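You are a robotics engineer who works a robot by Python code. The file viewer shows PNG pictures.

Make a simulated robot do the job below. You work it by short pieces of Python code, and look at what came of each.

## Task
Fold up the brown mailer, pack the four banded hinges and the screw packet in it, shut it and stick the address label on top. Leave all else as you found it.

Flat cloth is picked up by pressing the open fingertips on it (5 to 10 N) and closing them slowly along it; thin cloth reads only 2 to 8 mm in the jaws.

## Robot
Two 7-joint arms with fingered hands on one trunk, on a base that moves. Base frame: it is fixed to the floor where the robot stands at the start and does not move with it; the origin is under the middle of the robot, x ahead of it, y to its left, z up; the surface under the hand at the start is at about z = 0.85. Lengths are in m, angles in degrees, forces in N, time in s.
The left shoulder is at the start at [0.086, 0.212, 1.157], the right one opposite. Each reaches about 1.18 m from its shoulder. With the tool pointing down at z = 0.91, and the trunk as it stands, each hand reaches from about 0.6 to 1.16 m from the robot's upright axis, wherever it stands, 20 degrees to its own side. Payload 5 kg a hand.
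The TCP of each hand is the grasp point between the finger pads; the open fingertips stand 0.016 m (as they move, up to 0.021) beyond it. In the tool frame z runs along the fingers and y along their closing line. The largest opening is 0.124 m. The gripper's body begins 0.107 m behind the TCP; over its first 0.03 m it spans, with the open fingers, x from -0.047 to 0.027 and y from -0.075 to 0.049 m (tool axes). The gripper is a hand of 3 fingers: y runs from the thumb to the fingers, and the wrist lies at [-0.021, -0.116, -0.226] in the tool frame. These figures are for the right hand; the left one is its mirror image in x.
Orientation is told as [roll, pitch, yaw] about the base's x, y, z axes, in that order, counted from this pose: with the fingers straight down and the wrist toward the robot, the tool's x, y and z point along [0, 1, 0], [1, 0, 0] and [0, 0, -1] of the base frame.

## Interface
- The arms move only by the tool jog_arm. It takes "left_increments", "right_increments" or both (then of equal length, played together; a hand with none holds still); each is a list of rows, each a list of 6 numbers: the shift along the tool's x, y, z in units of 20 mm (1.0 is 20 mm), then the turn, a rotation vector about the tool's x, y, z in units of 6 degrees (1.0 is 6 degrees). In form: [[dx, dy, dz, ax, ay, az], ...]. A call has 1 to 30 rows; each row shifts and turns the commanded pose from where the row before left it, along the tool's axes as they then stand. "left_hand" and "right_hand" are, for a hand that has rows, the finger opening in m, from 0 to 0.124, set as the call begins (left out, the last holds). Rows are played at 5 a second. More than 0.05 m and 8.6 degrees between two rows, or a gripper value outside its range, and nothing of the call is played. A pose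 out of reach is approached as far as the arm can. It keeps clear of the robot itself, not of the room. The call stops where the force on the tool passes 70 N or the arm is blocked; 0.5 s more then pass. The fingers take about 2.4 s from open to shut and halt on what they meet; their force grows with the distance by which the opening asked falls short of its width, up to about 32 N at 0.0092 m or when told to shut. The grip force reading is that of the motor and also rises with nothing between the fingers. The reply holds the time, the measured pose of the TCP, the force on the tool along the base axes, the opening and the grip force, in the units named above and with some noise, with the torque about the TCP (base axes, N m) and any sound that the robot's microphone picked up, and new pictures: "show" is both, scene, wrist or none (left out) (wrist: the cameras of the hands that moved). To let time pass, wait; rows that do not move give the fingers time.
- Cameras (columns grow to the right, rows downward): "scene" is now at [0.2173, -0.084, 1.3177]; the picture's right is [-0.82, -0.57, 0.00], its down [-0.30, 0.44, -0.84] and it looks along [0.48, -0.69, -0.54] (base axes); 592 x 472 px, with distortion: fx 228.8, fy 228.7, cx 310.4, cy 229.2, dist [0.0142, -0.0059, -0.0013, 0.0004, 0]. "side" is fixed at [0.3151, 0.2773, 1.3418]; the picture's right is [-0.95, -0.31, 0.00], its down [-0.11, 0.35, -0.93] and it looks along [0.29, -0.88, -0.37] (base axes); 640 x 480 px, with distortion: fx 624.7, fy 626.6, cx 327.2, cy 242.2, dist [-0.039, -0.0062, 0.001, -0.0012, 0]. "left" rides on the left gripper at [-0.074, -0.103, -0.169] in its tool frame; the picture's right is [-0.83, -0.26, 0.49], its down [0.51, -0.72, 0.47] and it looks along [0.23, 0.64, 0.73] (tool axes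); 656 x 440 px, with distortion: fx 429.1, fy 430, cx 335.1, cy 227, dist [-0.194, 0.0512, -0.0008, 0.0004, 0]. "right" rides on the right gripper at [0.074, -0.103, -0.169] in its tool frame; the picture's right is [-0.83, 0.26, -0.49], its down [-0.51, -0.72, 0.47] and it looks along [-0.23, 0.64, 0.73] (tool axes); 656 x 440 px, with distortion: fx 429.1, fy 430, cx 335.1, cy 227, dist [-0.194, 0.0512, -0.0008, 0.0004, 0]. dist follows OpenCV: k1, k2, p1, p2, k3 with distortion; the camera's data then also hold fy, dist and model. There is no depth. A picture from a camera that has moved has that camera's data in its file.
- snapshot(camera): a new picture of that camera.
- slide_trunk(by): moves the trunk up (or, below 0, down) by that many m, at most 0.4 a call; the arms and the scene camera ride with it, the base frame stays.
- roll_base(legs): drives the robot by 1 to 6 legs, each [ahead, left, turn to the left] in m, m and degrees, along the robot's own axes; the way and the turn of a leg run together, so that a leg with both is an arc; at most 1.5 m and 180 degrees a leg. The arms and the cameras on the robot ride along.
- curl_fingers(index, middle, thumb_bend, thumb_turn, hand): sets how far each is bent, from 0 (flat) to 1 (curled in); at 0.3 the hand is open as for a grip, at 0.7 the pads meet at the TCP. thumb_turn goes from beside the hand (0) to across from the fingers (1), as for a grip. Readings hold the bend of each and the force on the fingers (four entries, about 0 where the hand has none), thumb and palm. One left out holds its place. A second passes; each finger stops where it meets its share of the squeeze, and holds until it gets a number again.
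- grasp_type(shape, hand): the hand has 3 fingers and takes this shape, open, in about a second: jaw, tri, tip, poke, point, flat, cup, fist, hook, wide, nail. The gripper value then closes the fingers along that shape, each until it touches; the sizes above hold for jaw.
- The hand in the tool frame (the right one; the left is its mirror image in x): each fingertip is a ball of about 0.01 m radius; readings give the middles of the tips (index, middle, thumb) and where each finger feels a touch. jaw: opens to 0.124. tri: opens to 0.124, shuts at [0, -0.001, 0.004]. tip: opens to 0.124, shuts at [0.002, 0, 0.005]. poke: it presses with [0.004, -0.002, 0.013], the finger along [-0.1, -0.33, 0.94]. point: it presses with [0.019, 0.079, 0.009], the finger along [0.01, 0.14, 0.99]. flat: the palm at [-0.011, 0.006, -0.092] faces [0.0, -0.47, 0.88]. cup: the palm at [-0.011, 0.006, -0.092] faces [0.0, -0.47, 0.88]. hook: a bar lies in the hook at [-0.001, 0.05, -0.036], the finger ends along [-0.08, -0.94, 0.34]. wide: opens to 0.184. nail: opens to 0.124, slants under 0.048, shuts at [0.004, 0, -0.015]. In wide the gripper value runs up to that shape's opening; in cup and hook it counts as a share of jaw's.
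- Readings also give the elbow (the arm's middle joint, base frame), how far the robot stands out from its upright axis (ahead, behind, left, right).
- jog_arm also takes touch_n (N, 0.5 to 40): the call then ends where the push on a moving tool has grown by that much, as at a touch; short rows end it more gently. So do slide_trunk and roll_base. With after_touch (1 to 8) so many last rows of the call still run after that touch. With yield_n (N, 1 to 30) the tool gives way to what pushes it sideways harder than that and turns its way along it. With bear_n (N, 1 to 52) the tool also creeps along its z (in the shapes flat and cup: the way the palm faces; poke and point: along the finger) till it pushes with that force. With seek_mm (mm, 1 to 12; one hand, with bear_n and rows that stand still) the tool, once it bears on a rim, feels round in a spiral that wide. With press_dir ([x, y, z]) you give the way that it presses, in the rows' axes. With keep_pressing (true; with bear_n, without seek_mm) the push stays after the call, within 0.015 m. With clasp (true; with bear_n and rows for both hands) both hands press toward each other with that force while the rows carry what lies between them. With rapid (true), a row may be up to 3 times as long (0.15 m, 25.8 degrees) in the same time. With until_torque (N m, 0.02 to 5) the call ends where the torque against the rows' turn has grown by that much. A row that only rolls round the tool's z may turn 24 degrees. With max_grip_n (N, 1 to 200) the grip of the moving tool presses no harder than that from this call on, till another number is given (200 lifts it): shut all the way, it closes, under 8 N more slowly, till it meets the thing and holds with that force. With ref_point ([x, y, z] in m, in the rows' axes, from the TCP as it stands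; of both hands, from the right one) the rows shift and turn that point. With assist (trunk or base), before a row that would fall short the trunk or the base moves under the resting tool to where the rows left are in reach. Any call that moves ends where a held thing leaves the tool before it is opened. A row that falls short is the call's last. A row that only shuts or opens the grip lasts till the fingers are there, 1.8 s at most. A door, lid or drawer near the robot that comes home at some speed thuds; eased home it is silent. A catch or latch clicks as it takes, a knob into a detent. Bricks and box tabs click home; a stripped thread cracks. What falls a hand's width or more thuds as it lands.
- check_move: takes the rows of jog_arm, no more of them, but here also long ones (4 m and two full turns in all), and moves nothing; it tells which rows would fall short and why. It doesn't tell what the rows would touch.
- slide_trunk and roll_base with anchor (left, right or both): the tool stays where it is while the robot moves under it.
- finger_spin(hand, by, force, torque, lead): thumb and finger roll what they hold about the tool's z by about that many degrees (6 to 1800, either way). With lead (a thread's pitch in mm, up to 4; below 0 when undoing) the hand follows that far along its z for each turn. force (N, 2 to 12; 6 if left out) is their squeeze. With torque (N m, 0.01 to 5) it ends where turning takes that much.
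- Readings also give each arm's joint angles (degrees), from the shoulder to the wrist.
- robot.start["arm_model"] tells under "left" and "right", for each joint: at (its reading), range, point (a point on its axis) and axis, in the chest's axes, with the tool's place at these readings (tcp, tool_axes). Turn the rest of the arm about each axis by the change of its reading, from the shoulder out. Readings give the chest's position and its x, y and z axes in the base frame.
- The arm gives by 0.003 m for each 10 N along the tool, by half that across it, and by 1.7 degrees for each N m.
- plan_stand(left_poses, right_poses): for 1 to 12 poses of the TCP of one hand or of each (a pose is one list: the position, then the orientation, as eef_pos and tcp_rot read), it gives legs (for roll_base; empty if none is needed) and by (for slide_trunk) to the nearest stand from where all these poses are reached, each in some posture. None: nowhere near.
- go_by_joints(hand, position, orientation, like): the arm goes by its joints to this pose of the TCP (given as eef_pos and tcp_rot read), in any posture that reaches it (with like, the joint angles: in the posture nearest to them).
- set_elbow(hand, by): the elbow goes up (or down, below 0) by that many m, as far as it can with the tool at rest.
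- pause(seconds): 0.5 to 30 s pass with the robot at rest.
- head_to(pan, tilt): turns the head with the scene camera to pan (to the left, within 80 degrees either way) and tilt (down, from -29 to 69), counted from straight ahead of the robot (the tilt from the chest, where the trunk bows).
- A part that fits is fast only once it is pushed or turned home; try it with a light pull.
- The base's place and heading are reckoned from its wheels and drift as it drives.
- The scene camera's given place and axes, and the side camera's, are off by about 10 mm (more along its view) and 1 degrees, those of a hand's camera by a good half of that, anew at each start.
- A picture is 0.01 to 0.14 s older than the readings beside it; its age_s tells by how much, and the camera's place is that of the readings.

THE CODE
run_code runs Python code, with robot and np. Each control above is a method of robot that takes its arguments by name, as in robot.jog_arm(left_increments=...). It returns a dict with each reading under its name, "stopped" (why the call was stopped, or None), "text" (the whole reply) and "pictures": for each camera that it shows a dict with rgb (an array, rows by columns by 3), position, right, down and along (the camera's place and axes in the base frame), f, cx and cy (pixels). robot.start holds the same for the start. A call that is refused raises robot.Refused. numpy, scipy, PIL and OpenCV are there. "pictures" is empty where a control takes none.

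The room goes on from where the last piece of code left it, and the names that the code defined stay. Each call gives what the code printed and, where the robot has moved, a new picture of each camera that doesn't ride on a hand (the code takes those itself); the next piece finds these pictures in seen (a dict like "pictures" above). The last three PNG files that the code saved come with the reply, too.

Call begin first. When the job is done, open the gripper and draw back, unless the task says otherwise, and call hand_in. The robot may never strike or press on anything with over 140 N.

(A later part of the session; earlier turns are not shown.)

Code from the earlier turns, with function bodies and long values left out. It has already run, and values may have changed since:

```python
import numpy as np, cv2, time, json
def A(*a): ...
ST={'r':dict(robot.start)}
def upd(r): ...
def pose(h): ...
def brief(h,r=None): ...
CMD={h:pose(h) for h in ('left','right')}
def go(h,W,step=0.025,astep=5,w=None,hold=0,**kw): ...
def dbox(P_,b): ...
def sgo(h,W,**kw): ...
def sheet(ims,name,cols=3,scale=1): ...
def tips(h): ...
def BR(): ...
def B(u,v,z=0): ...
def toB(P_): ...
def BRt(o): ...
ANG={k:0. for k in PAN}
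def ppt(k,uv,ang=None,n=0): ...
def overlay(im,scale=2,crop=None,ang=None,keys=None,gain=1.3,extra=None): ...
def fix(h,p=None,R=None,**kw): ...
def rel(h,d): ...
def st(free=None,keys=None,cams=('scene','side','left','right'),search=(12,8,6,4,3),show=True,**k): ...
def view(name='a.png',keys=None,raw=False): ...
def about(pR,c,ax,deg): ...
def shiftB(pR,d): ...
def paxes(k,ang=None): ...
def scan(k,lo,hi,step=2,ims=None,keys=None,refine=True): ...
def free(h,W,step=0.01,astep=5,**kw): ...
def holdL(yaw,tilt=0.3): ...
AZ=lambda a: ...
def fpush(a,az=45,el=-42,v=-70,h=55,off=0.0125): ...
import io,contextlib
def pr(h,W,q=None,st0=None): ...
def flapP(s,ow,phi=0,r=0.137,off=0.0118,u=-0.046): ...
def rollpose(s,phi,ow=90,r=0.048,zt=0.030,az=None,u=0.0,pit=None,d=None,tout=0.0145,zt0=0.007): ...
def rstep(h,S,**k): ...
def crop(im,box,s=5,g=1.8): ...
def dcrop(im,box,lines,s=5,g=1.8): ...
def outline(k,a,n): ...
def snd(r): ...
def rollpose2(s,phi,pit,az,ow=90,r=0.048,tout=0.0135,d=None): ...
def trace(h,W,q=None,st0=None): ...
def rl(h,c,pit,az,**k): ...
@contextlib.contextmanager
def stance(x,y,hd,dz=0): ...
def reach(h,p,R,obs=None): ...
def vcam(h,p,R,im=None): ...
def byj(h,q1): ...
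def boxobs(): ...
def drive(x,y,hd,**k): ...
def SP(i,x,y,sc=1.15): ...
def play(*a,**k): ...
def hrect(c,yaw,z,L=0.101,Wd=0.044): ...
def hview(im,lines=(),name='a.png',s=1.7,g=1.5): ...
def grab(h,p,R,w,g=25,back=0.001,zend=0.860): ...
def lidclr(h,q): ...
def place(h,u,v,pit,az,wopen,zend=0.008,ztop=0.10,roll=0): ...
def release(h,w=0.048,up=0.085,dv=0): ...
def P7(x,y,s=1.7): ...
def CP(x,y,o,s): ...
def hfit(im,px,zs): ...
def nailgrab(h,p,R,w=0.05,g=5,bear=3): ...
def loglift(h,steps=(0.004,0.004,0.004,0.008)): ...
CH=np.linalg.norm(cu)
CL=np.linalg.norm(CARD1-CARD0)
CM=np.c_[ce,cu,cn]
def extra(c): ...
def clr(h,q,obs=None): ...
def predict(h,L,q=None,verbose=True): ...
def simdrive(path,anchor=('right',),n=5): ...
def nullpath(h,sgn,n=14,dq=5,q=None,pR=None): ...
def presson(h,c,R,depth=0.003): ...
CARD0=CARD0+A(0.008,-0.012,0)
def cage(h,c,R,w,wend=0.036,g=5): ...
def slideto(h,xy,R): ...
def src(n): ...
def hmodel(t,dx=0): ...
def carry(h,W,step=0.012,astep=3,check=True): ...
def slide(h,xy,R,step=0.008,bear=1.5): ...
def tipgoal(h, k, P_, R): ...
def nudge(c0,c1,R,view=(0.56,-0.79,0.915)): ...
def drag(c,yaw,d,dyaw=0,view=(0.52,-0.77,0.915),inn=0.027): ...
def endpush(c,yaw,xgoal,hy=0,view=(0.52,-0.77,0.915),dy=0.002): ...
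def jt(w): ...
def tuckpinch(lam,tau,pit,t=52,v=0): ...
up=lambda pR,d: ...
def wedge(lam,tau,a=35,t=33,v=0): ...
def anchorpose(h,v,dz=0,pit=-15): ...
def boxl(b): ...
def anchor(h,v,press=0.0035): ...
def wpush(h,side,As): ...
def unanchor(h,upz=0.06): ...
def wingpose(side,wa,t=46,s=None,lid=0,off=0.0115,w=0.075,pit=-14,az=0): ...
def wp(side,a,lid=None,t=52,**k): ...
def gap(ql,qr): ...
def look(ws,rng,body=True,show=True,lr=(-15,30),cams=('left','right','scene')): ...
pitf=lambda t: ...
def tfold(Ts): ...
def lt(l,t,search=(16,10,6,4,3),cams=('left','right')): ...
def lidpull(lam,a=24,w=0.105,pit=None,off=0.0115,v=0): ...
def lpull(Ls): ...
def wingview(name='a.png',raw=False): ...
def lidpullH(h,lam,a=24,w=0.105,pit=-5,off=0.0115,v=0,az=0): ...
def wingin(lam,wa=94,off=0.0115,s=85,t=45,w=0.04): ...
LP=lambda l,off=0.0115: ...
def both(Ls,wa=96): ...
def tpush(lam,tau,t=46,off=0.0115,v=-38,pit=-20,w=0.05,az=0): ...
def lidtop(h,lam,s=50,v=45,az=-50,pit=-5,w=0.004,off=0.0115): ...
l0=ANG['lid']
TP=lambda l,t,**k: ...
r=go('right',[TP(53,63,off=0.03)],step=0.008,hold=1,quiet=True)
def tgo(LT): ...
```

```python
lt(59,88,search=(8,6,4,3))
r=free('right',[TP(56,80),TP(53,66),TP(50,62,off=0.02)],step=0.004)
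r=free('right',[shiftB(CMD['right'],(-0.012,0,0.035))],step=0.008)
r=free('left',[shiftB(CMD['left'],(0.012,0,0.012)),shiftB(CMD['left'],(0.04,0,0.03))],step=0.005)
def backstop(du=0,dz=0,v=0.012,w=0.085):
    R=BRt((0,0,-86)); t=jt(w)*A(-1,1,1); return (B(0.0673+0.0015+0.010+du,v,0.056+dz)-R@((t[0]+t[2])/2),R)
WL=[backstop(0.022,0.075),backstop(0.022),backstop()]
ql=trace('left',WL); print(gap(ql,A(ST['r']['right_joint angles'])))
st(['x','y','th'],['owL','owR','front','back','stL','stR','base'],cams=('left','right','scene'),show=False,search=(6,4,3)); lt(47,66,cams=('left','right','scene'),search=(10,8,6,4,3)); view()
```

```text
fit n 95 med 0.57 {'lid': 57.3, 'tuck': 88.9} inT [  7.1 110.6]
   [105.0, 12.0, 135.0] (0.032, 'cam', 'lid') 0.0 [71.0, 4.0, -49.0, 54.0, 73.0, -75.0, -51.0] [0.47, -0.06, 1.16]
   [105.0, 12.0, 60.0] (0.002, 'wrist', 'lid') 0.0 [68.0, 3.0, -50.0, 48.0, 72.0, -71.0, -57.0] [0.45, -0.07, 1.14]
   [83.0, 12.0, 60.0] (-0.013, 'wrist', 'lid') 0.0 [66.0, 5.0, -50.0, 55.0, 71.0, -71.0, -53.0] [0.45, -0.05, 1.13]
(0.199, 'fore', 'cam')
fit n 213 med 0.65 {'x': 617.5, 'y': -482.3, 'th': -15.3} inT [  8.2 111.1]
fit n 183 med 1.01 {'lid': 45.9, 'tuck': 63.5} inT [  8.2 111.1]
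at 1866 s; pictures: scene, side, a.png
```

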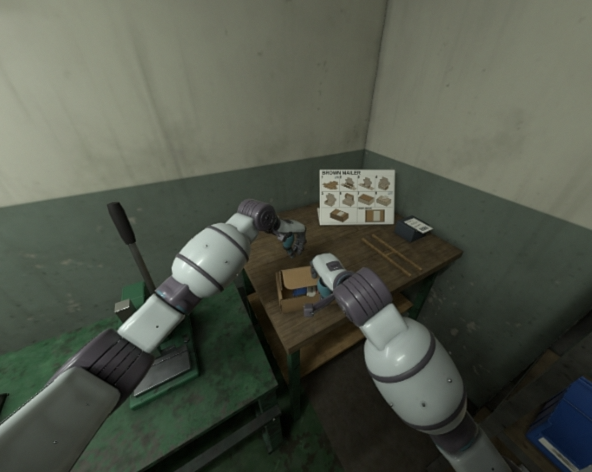

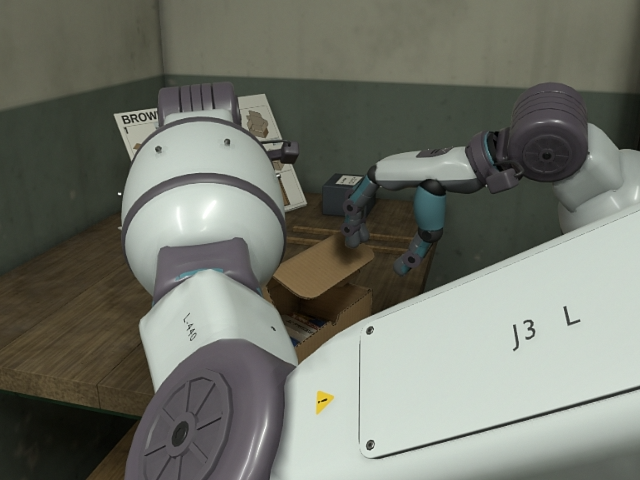

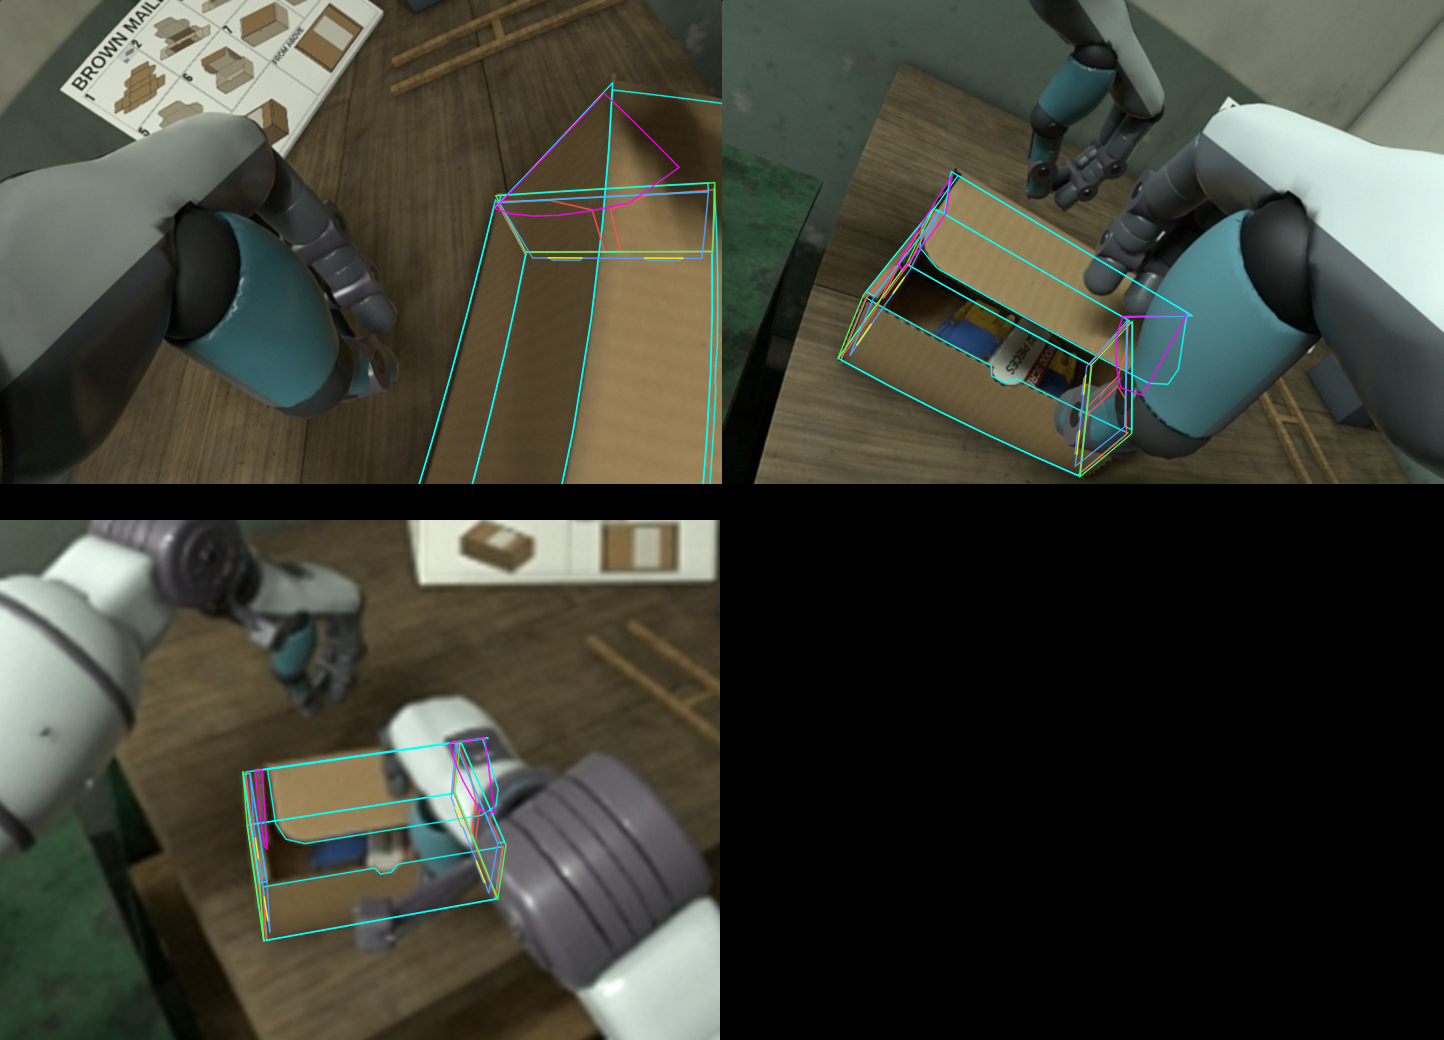

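```python
def extra(c):
    return {'card':dbox((c-CARD0)@CM,((-0.01,0,-0.01),(CL,CH,0.01))),'lid':dbox(toB(c),((-0.09,-0.1,0),(0.03,0.1,0.17))),'box':dbox(toB(c),((-0.07,-0.11,0),(0.07,0.11,0.075)))}
WL=[backstop(0.022,0.075),backstop(0.022),backstop()]
ql=trace('left',WL)
r=sgo('left',WL[:1],step=0.012,astep=4,w=0.085,hold=2,quiet=True); print(r['left_elbow'],snd(r)); fix('left')
with contextlib.redirect_stdout(io.StringIO()): r=go('left',WL[1:2],step=0.005,touch_n=2,quiet=True)
print(r['stopped'],(toB(tips('left'))*1000).round().tolist())
if not r['stopped']:
    fix('left')
    r=go('left',[backstop(-0.002)],step=0.003,hold=3,quiet=True); print(r['left_finger forces'],r['left_mean force'],(toB(tips('left'))*1000).round().tolist())
st(['x','y','th'],['owL','owR','front','back','stL','stR','base'],cams=('left','right','scene'),show=False,search=(6,4,3)); lt(46,64,search=(6,4,3)); view()
```

```text
[105.0, 12.0, 135.0] (0.112, 'cam', 'lid') 0.0 [71.0, 4.0, -49.0, 53.0, 73.0, -75.0, -51.0] [0.47, -0.06, 1.17]
   [105.0, 12.0, 60.0] (0.038, 'cam', 'lid') 0.0 [68.0, 2.0, -50.0, 47.0, 72.0, -71.0, -57.0] [0.45, -0.07, 1.14]
   [83.0, 12.0, 60.0] (0.038, 'cam', 'lid') 0.0 [66.0, 5.0, -50.0, 54.0, 71.0, -71.0, -53.0] [0.45, -0.05, 1.13]
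  pred left clear (0.112, 'cam', 'lid') ikerr 0.0000 q [ 71.   4. -49.  53.  73. -75. -51.] elb [ 0.47 -0.06  1.17]
[0.4693, -0.0622, 1.1679] ['stops so far: 3']
None [[98.0, -39.0, 55.0], [122.0, -38.0, 54.0], [100.0, 67.0, 56.0]]
[0.4, 0.1, 0.0, 0.0, 0.0, 0.0] [0.02, -0.04, 0.13] [[79.0, -41.0, 54.0], [101.0, -40.0, 53.0], [78.0, 65.0, 55.0]]
fit n 250 med 0.88 {'x': 617.6, 'y': -482.2, 'th': -15.2} inT [  8.3 111.3]
fit n 59 med 0.43 {'lid': 44.0, 'tuck': 73.2} inT [  8.3 111.3]
at 1876 s; pictures: scene, side, a.png
```

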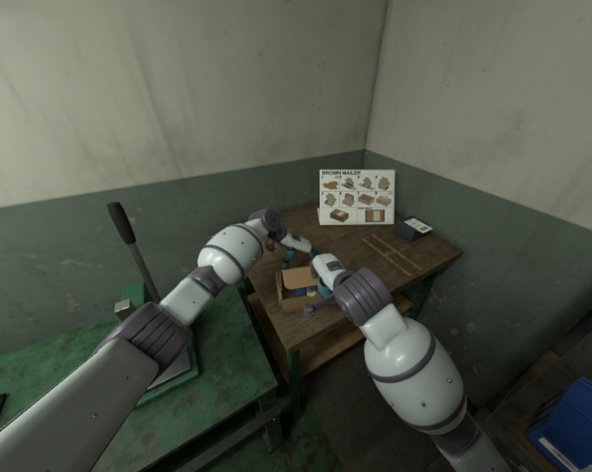

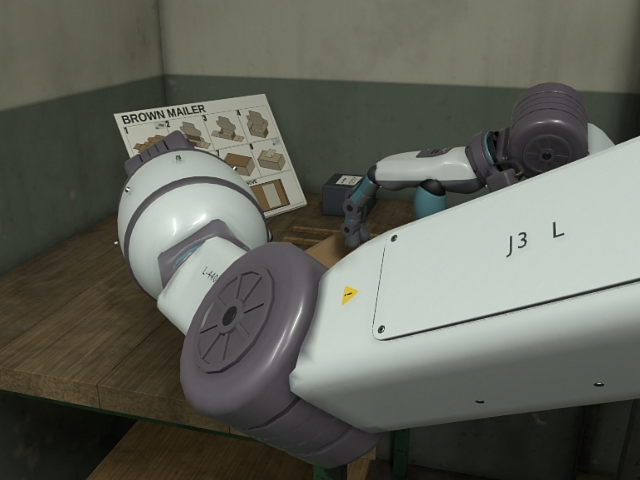

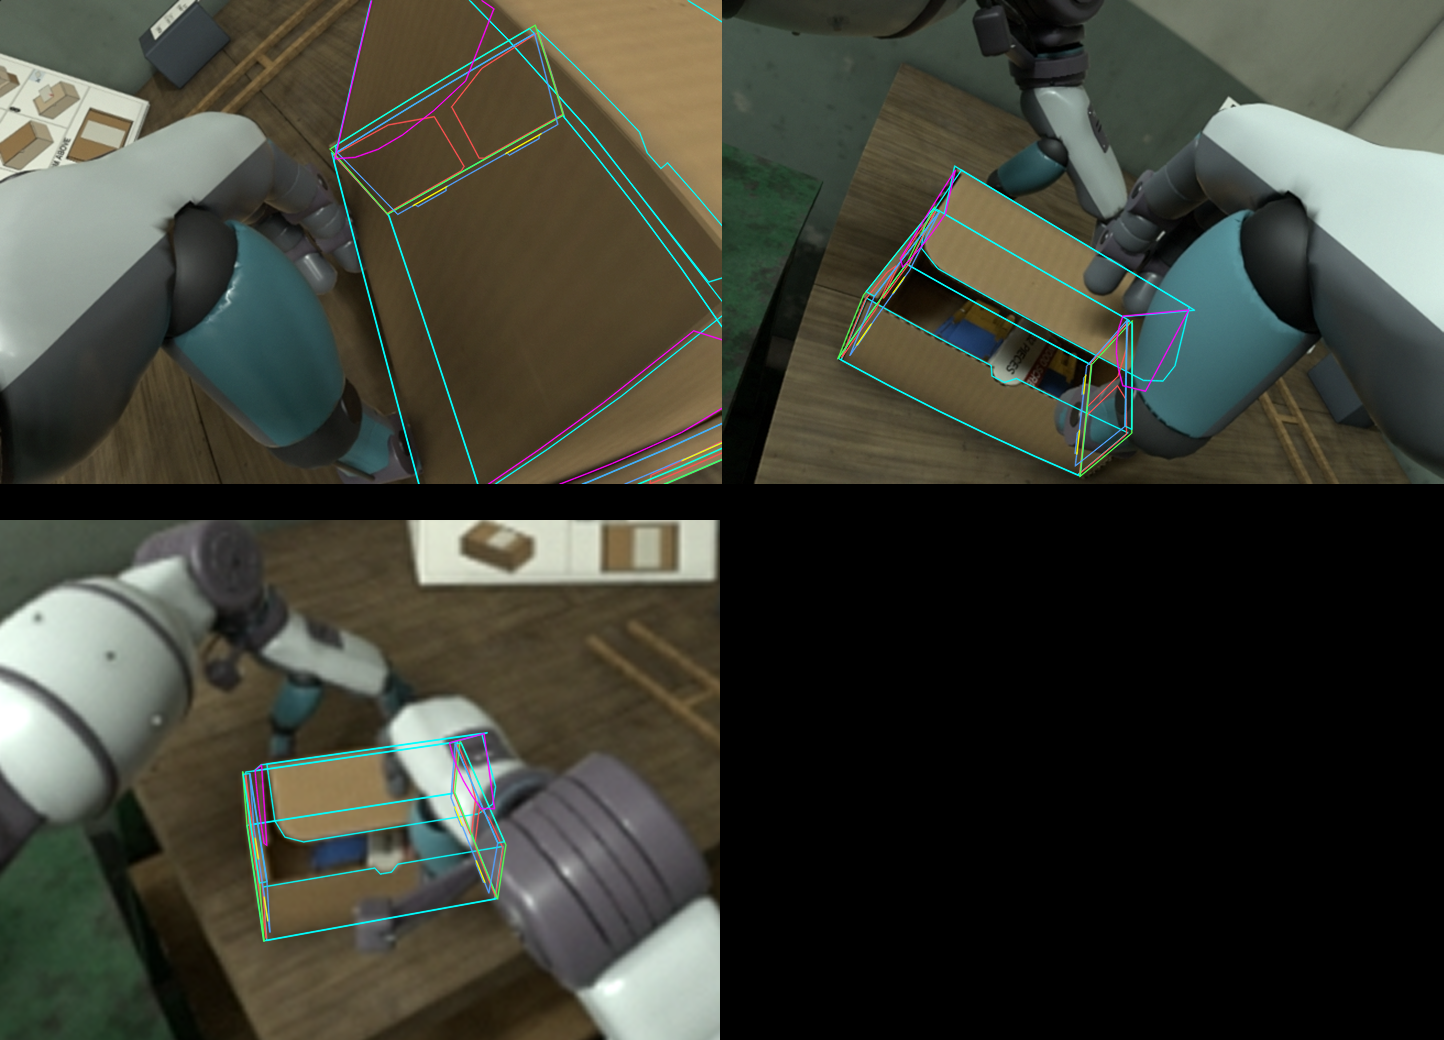

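```python
def TP(l,t,off=0.0115): return tpush(l,t,55-11.5*np.radians(max(l+t-110,0)),off,-6)
r=go('right',[TP(45,64,off=0.028)],step=0.008,hold=1,quiet=True); fix('right')
def tgo(LT):
    r=go('right',[TP(l,t) for l,t in LT],step=0.003,quiet=True)
    r=upd(robot.pause(seconds=0.5)); print(LT[-1],(A(r['right_mean force'])@BR()).round(2),r['right_finger forces'][:2],'L',r['left_finger forces'],(toB(tips('right'))*1000).round().tolist()[:2],snd(r)); return r
tgo([(45,65),(46,76),(47,87)]); tgo([(48,96),(49,104)])
st(['x','y','th'],['owL','owR','front','back','stL','stR','base'],cams=('left','right','scene'),show=False,search=(6,4,3)); lt(50,101,cams=('left','right','scene'),search=(10,8,6,4,3)); view()
```

```text
(47, 87) [-1.98 -0.49  1.07] [1.9, 0.1] L [1.0, 0.0, 0.0, 0.0, 0.0, 0.0] [[-71.0, 7.0, 135.0], [-71.0, -17.0, 136.0]] ['stops so far: 3']
(49, 104) [-5.74  0.19  3.59] [0.1, 5.6] L [2.2, 0.0, 0.1, 0.0, 0.1, 0.1] [[-60.0, 5.0, 126.0], [-61.0, -18.0, 127.0]] ['stops so far: 3']
fit n 256 med 0.92 {'x': 620.9, 'y': -483.5, 'th': -14.3} inT [ 11.5 109.8]
fit n 154 med 0.52 {'lid': 49.0, 'tuck': 100.4} inT [ 11.5 109.8]
at 1884 s; pictures: scene, side, a.png
```

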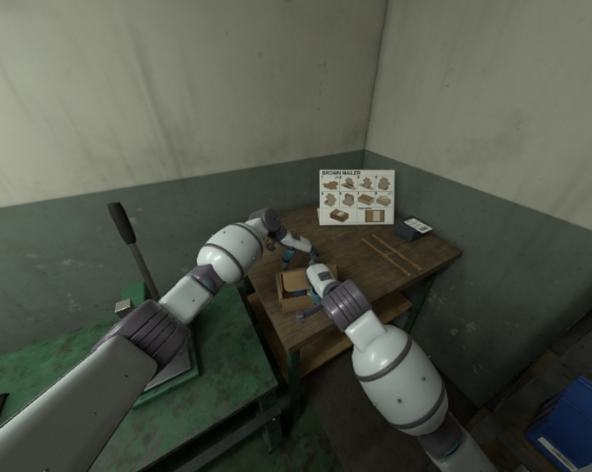

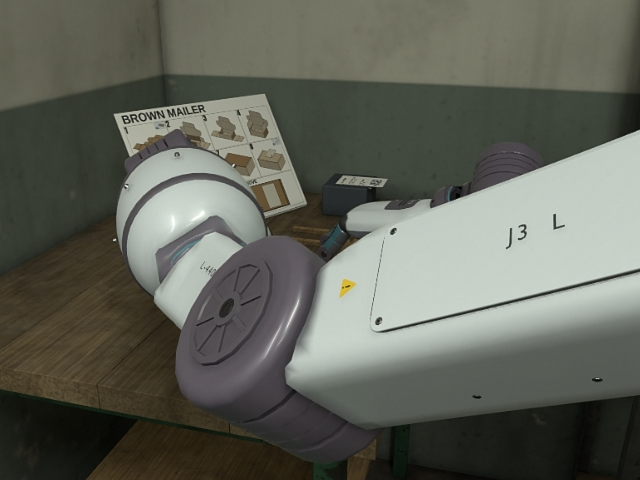

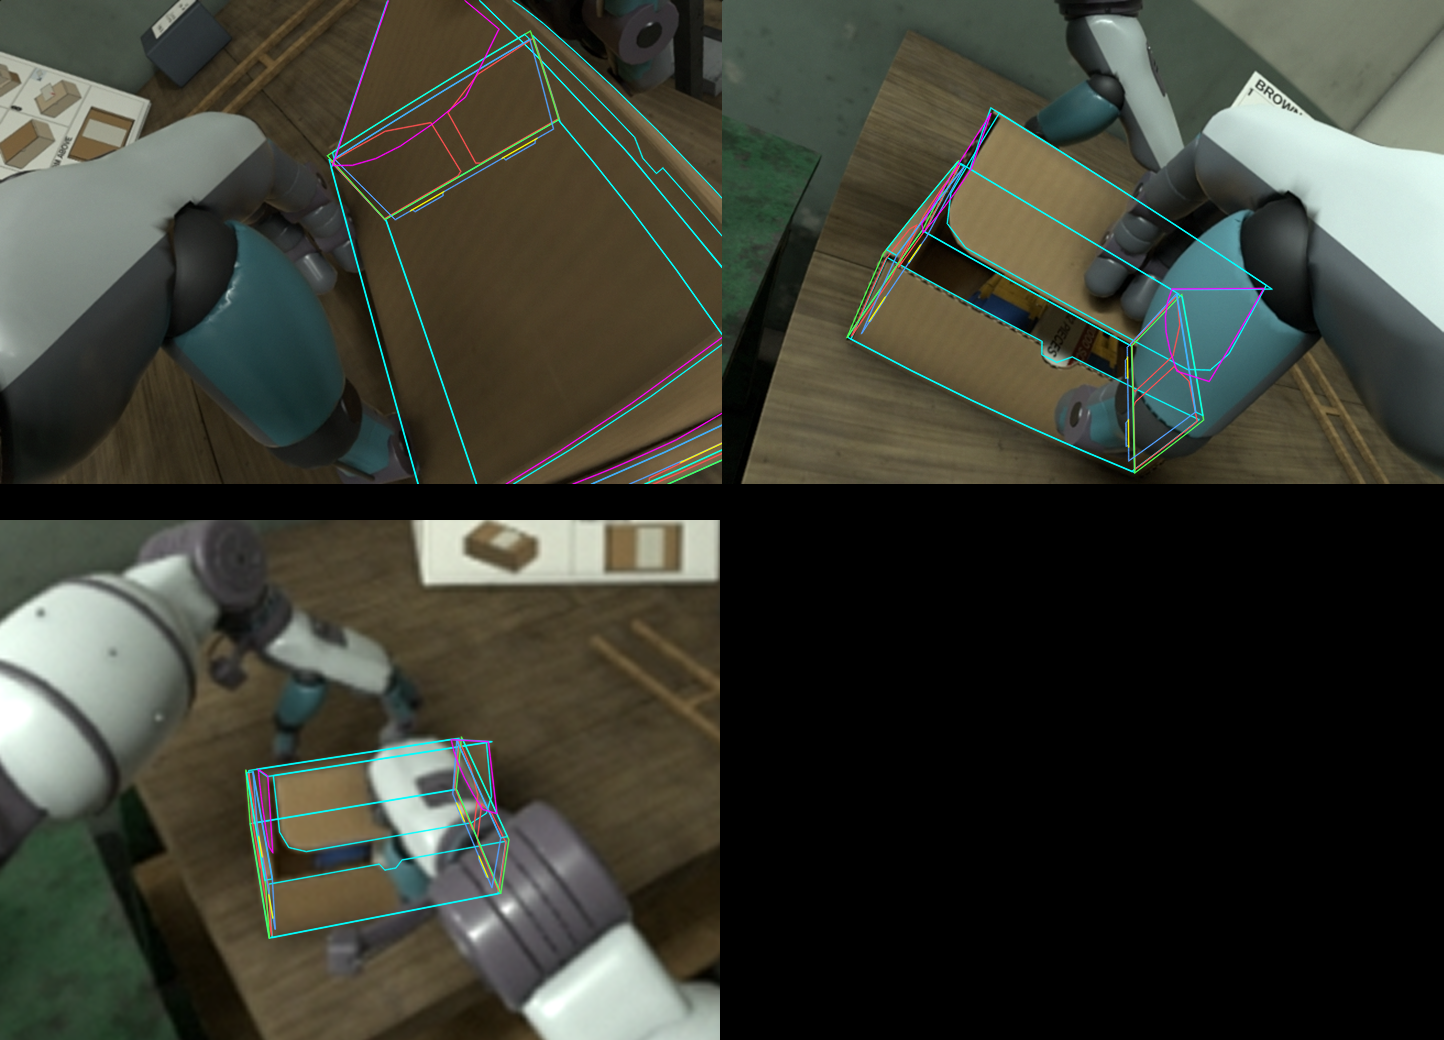

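```python
def tuckinfo():
    p,Rr=pose('right'); Q=paxes('tuck'); c=ppt('tuck',(268.6,0))[0]
    for t in ST['r'].get('right_touch',[]):
        if t is not None: print('touch tool',t,'t,v,n',(((p+Rr@A(t))-c)@Q*1000).round(1))
    print('tips t,v,n',(((tips('right')-c)@Q)*1000).round(1).tolist(),'edge u,z',(toB(ppt('tuck',(336,0))[0])*1000).round(1)[[0,2]])
tuckinfo()
```

```text
touch tool [-0.0151, 0.0567, -0.0001] t,v,n [ 24.1 -16.7  -4.8]
tips t,v,n [[44.0, 6.3, -13.1], [44.9, -16.8, -14.9], [97.5, -0.3, -59.7]] edge u,z [-63.9  99.6]
at 1884 s; pictures: none, as the robot has not moved
```

```python
def Pt(l,t,tt=24): return ppt('tuck',(268.6+tt,0),dict(ANG,lid=l,tuck=t),-0.006)[0]
def step(l,t,show=True):
    d=Pt(l,t)-Pt(ANG['lid'],ANG['tuck']); print('move',(d@BR()*1000).round(1))
    r=go('right',[(CMD['right'][0]+d,None)],step=0.002,quiet=True); r=upd(robot.pause(seconds=0.5))
    print((A(r['right_mean force'])@BR()).round(2),r['right_finger forces'][:2],'L',r['left_finger forces'],snd(r))
    st(['x','y','th'],['owL','owR','front','back','stL','stR','base'],cams=('left','right','scene'),show=False,search=(4,3)); lt(l,t,cams=('left','right','scene'),search=(8,6,4,3)); tuckinfo()
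    if show: sheet([overlay(IM['right'],2.4,(80,60,480,400),keys=['tuck','front','lid']),crop(IM['right'],(80,60,480,400),2.4,1.7)],'a.png',2)
step(53,105)
```

```text
move [-2.9 -0.  -9.3]
[-5.62 -0.48  3.97] [0.1, 6.6] L [3.0, 0.0, 0.1, 0.0, 0.1, 0.0] ['stops so far: 3']
fit n 245 med 1.03 {'x': 617.8, 'y': -484.4, 'th': -14.5} inT [  8.4 109.1]
fit n 143 med 0.50 {'lid': 54.2, 'tuck': 103.1} inT [  8.4 109.1]
touch tool [-0.0156, 0.0597, -0.0009] t,v,n [ 21.5 -16.3  -0.1]
tips t,v,n [[42.7, 7.3, -12.7], [43.4, -15.8, -14.5], [89.4, 0.7, -66.1]] edge u,z [-63.   86.3]
at 1886 s; pictures: scene, side, a.png
```

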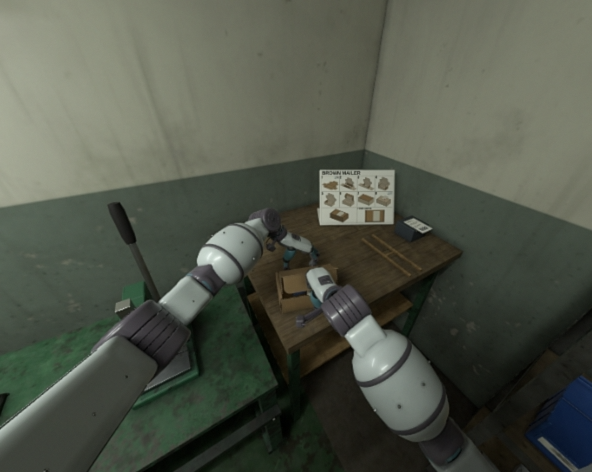

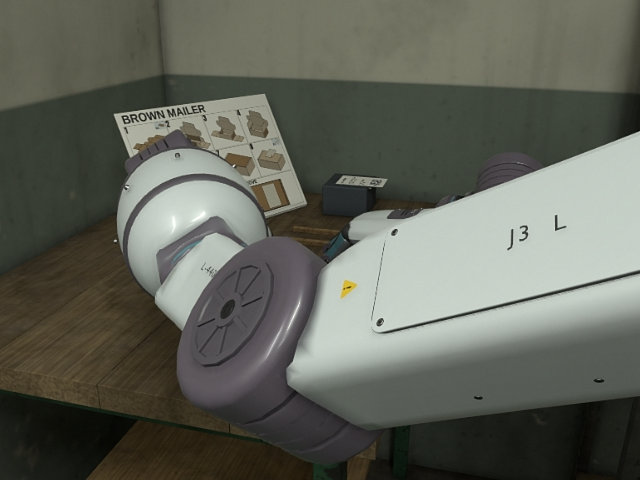

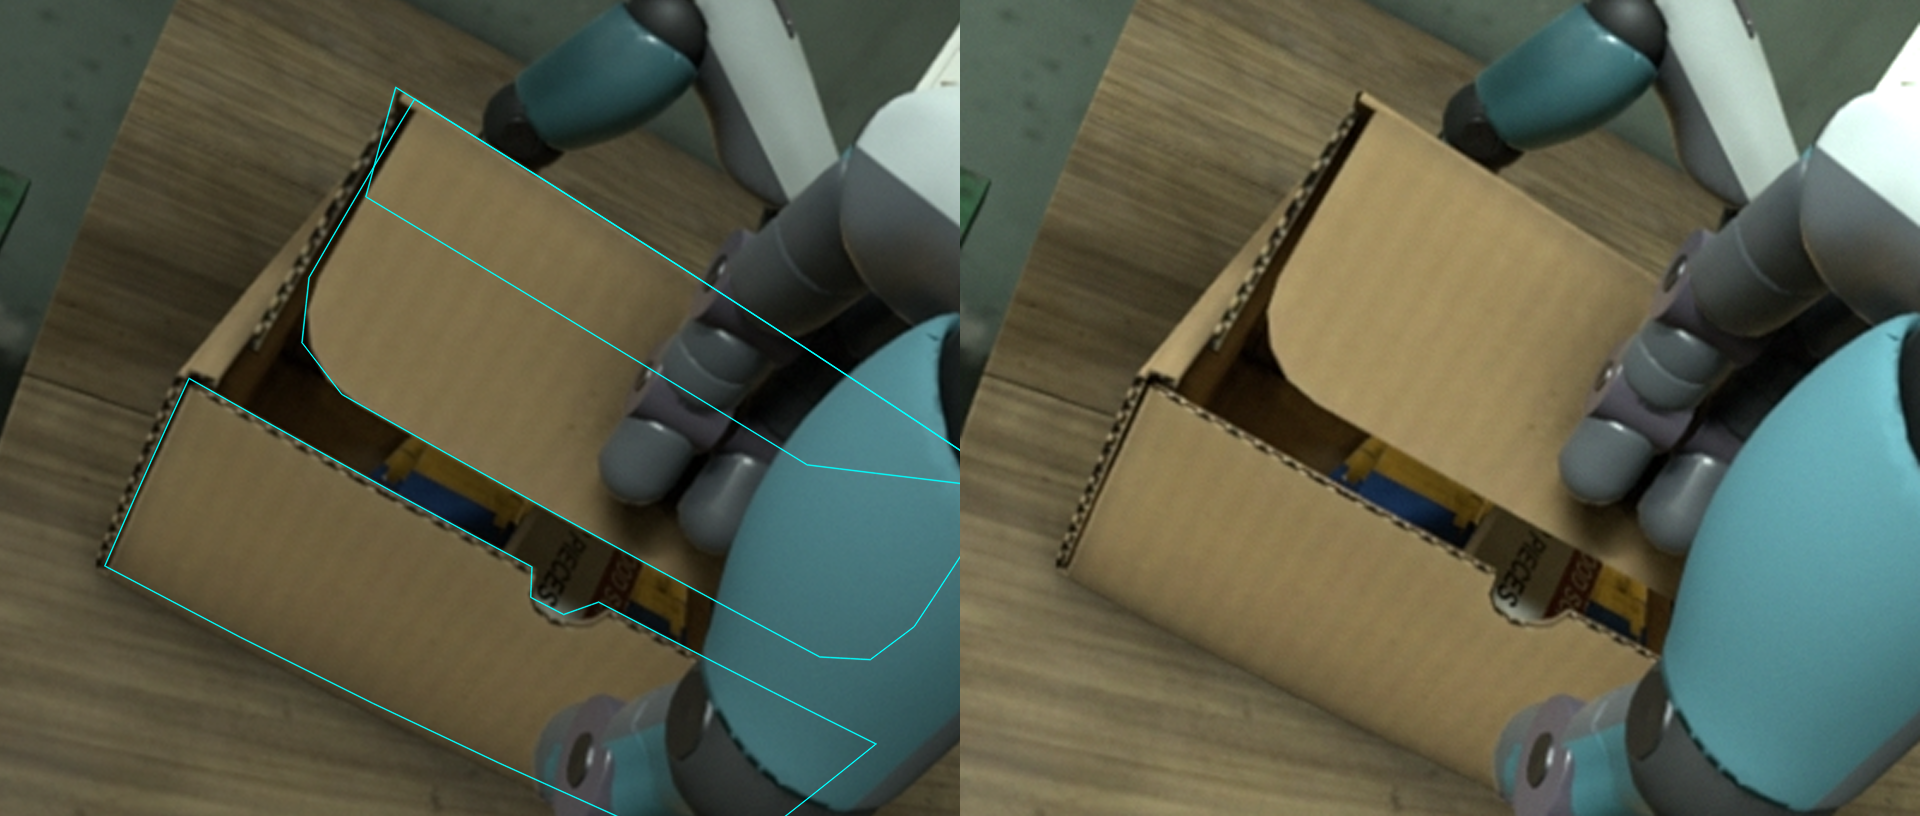

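```python
def Pt(l,t,tt=22): return ppt('tuck',(268.6+tt,0),dict(ANG,lid=l,tuck=t),-0.003)[0]
step(57.5,107)
```

```text
move [-1.8 -0.  -7.4]
[-4.96 -0.11  3.53] [0.1, 5.1] L [2.5, 0.0, 0.0, 0.0, 0.1, 0.0] ['stops so far: 3']
fit n 223 med 0.97 {'x': 618.1, 'y': -483.4, 'th': -14.4} inT [  8.8 110. ]
fit n 140 med 0.46 {'lid': 55.5, 'tuck': 107.6} inT [  8.8 110. ]
touch tool [-0.0159, 0.06, -0.0028] t,v,n [ 24.3 -17.5  -2.9]
tips t,v,n [[45.8, 6.3, -16.6], [45.9, -16.7, -17.7], [86.9, -0.3, -74.5]] edge u,z [-58.3  81.5]
at 1887 s; pictures: scene, side, a.png
```

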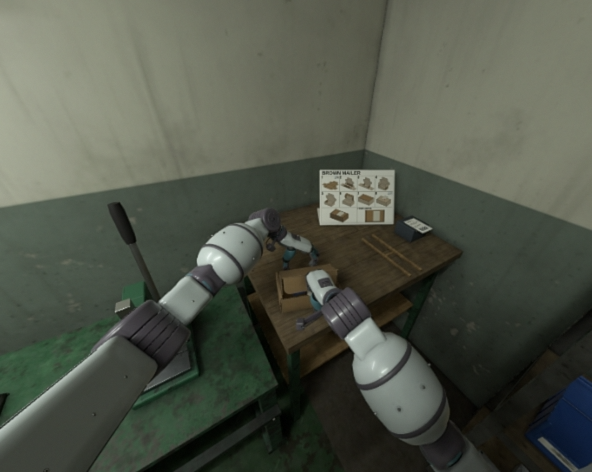

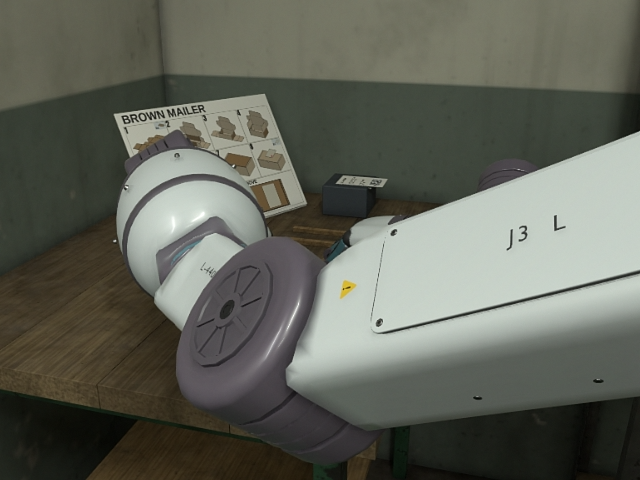

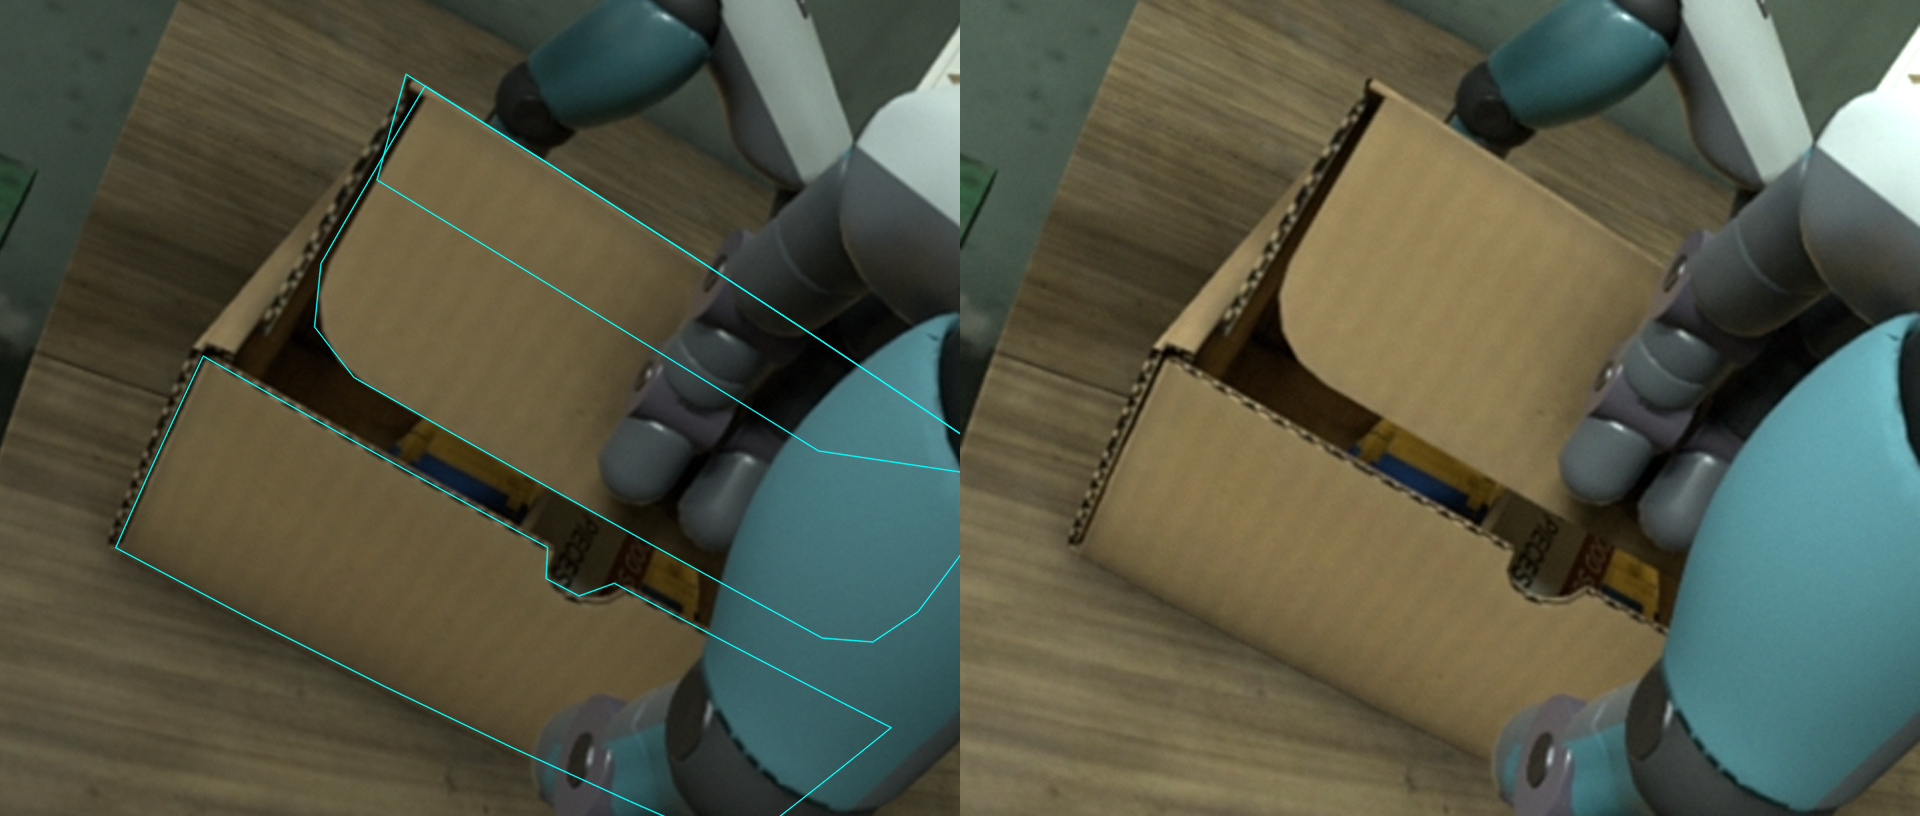

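```python
p,Rr=pose('right'); kn=p+Rr@A(-0.016,0.06,-0.003); vax=BR()[:,1]
W1=about(CMD['right'],kn,vax,-15)
tb=W1[0]+W1[1]@A(ST['r']['right_fingertips'])[:2].mean(0)
W2=about(W1,tb,vax,-6)
qr=trace('right',[W1,W2,shiftB(W2,(-0.006,0,-0.02))]); print(gap(A(ST['r']['left_joint angles']),qr))
def status(l,t,show=True):
    r=upd(robot.pause(seconds=0.5))
    print((A(r['right_mean force'])@BR()).round(2),r['right_finger forces'][:2],'L',r['left_finger forces'],snd(r),r['right_elbow'])
    st(['x','y','th'],['owL','owR','front','back','stL','stR','base'],cams=('left','right','scene'),show=False,search=(4,3)); lt(l,t,cams=('left','right','scene'),search=(8,6,4,3)); tuckinfo()
    if show: sheet([overlay(IM['right'],2.4,(80,40,480,440),keys=['tuck','front','lid']),crop(IM['right'],(80,40,480,440),2.4,1.7)],'a.png',2)
for k in (1/3,2/3,1):
    r=go('right',[about(W1,kn,vax,15*(1-k))],step=0.003,astep=2,quiet=True)
    if r['stopped']: break
if not r['stopped']: r=go('right',[W2],step=0.003,astep=2,quiet=True)
status(55,107)
```

```text
[-92.0, 0.0, 85.0] (0.152, 'cam', 'lid') 0.0 [6.0, 20.0, -19.0, 124.0, -16.0, -49.0, 35.0] [-0.11, -0.5, 0.92]
   [-90.0, 0.0, 82.0] (0.146, 'cam', 'table') 0.0 [3.0, 18.0, -17.0, 122.0, -23.0, -40.0, 37.0] [-0.13, -0.48, 0.91]
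   [-96.0, 0.0, 62.0] (0.133, 'cam', 'table') 0.0 [1.0, 17.0, -17.0, 121.0, -25.0, -37.0, 38.0] [-0.14, -0.47, 0.91]
(0.225, 'fore', 'cam')
[-1.83  0.86  0.69] [1.9, 0.0] L [3.0, 0.1, 0.1, 0.0, 0.0, 0.0] ['stops so far: 3'] [-0.1271, -0.4806, 0.9104]
fit n 211 med 0.97 {'x': 616.0, 'y': -483.8, 'th': -14.4} inT [  6.7 109.8]
fit n 129 med 0.50 {'lid': 57.1, 'tuck': 126.0} inT [  6.7 109.8]
touch tool [0.0133, 0.0363, 0.0165] t,v,n [ 50.5  12.3 -12.9]
tips t,v,n [[42.5, 8.3, -22.2], [42.7, -15.6, -21.3], [83.4, 0.1, -78.1]] edge u,z [-37.   75.6]
at 1893 s; pictures: scene, side, a.png
```

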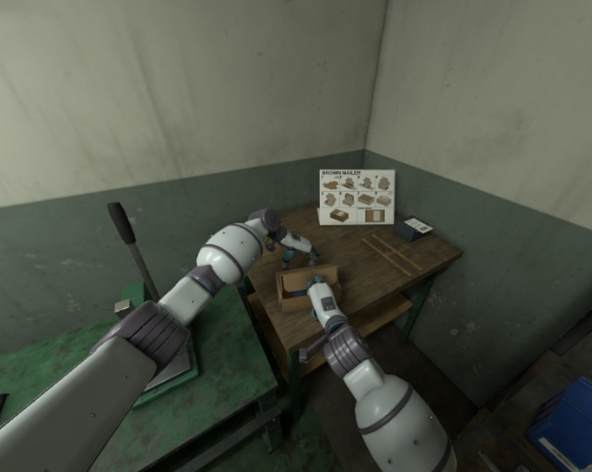

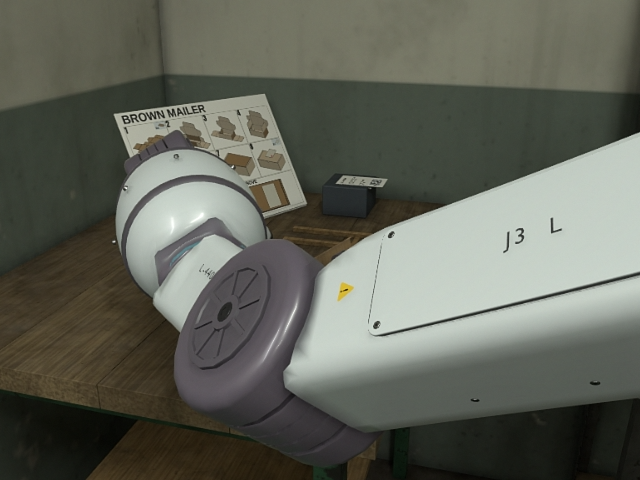

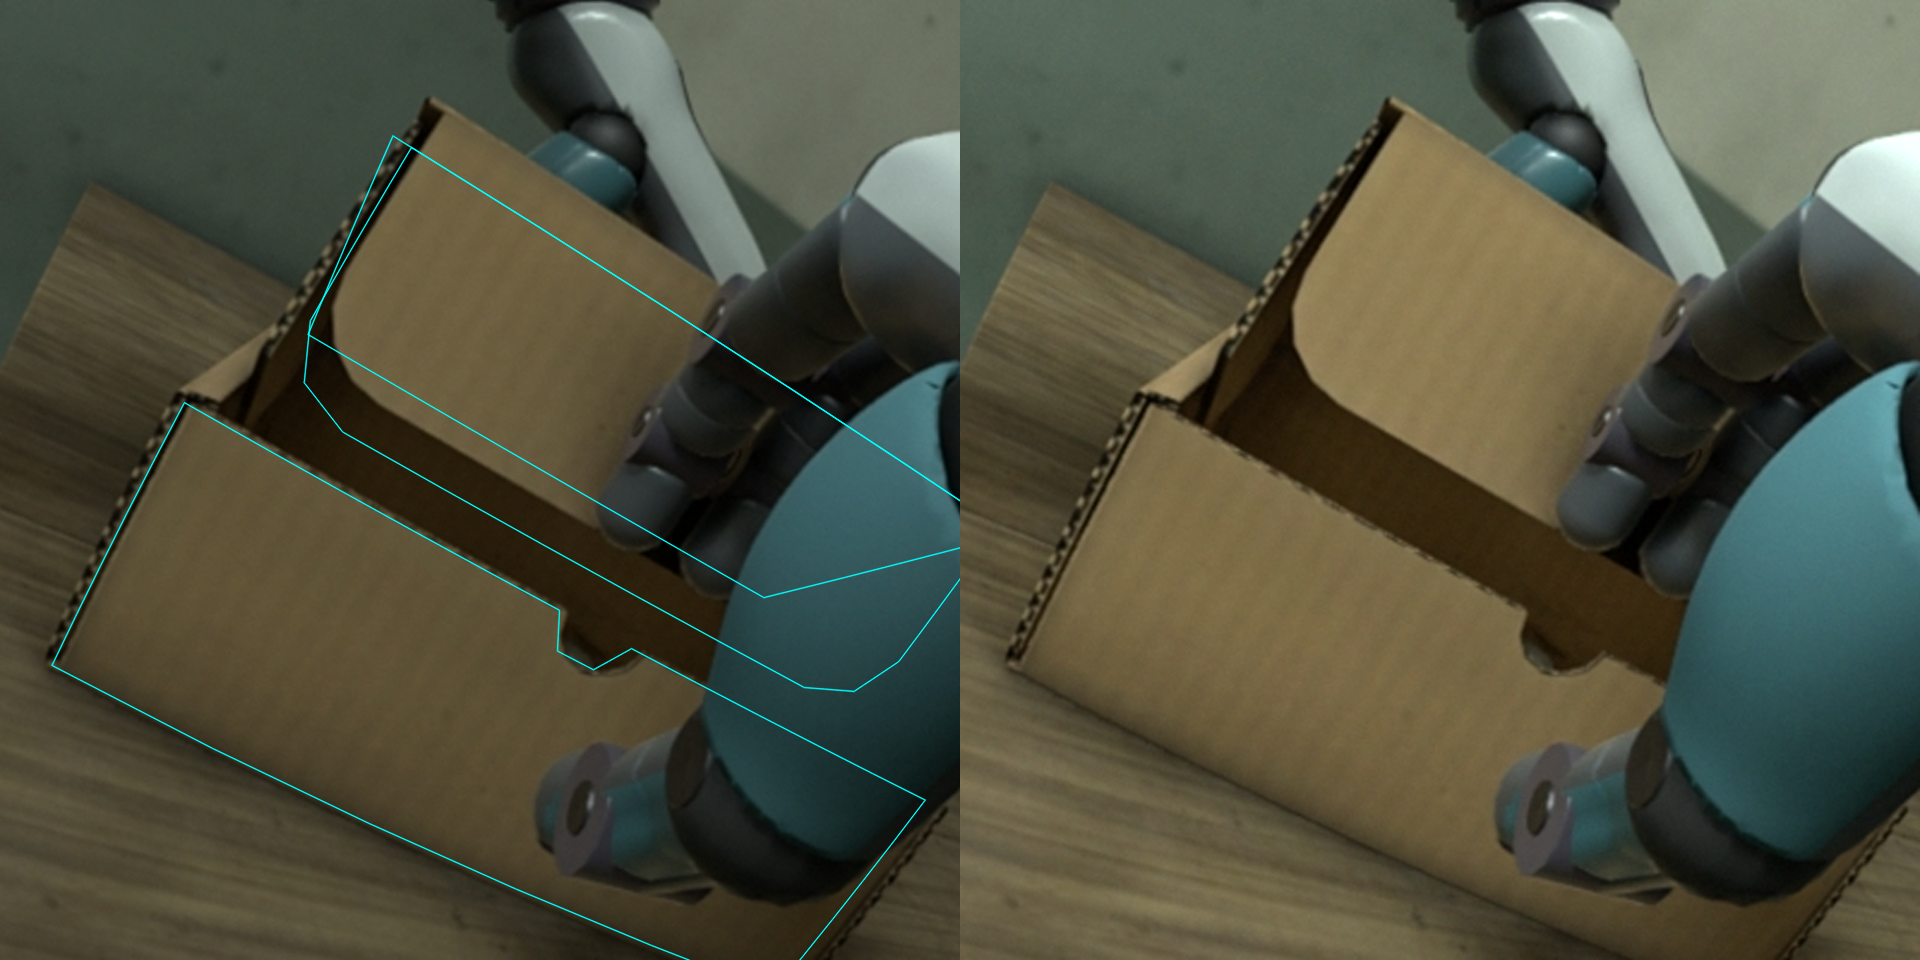

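```python
import inspect
ANG['lid']=51; ANG['tuck']=102
st(['x','y','th'],['owL','owR','front','back','stL','stR','base'],cams=('left','right','scene'),show=False,search=(4,3))
lt(51,102,cams=('left','right','scene'),search=(8,6,4,3)); tuckinfo(); brief('right'); brief('left')
sheet([overlay(IM['right'],1.5,keys=['tuck','front','lid']),crop(IM['right'],(0,0,656,440),1.5,1.7),overlay(IM['left'],1.5,keys=['tuck','front','lid']),crop(IM['left'],(0,0,656,440),1.5,1.7)],'a.png',2)
```

```text
fit n 211 med 0.95 {'x': 616.0, 'y': -483.8, 'th': -14.4} inT [  6.6 109.7]
fit n 151 med 0.50 {'lid': 49.9, 'tuck': 102.4} inT [  6.6 109.7]
touch tool [0.0133, 0.0363, 0.0165] t,v,n [66.1 12.3 12.4]
tips t,v,n [[64.0, 8.3, 0.3], [63.7, -15.6, 1.2], [127.8, 0.1, -26.7]] edge u,z [-62.2  96.5]
right pos [0.5295, -0.4618, 0.9327] rot [0.2, -40.6, -15.7] F [-1.3, 1.8, 0.4] w 0.0509 ff [1.9, 0.0, 0.0, 0.1, 0.0, 0.1] elb [-0.1271, -0.4806, 0.9104] q [2.5, 18.2, -17.5, 122.7, -23.2, -40.4, 37.7] 
left pos [0.7008, -0.4944, 0.9123] rot [-0.2, -0.2, -100.7] F [2.8, -0.3, 0.5] w 0.0863 ff [3.0, 0.1, 0.1, 0.0, 0.0, 0.0] elb [0.4496, -0.0511, 1.1246] q [65.8, 4.8, -50.7, 54.3, 71.6, -70.8, -52.6]
at 1893 s; pictures: a.png
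```

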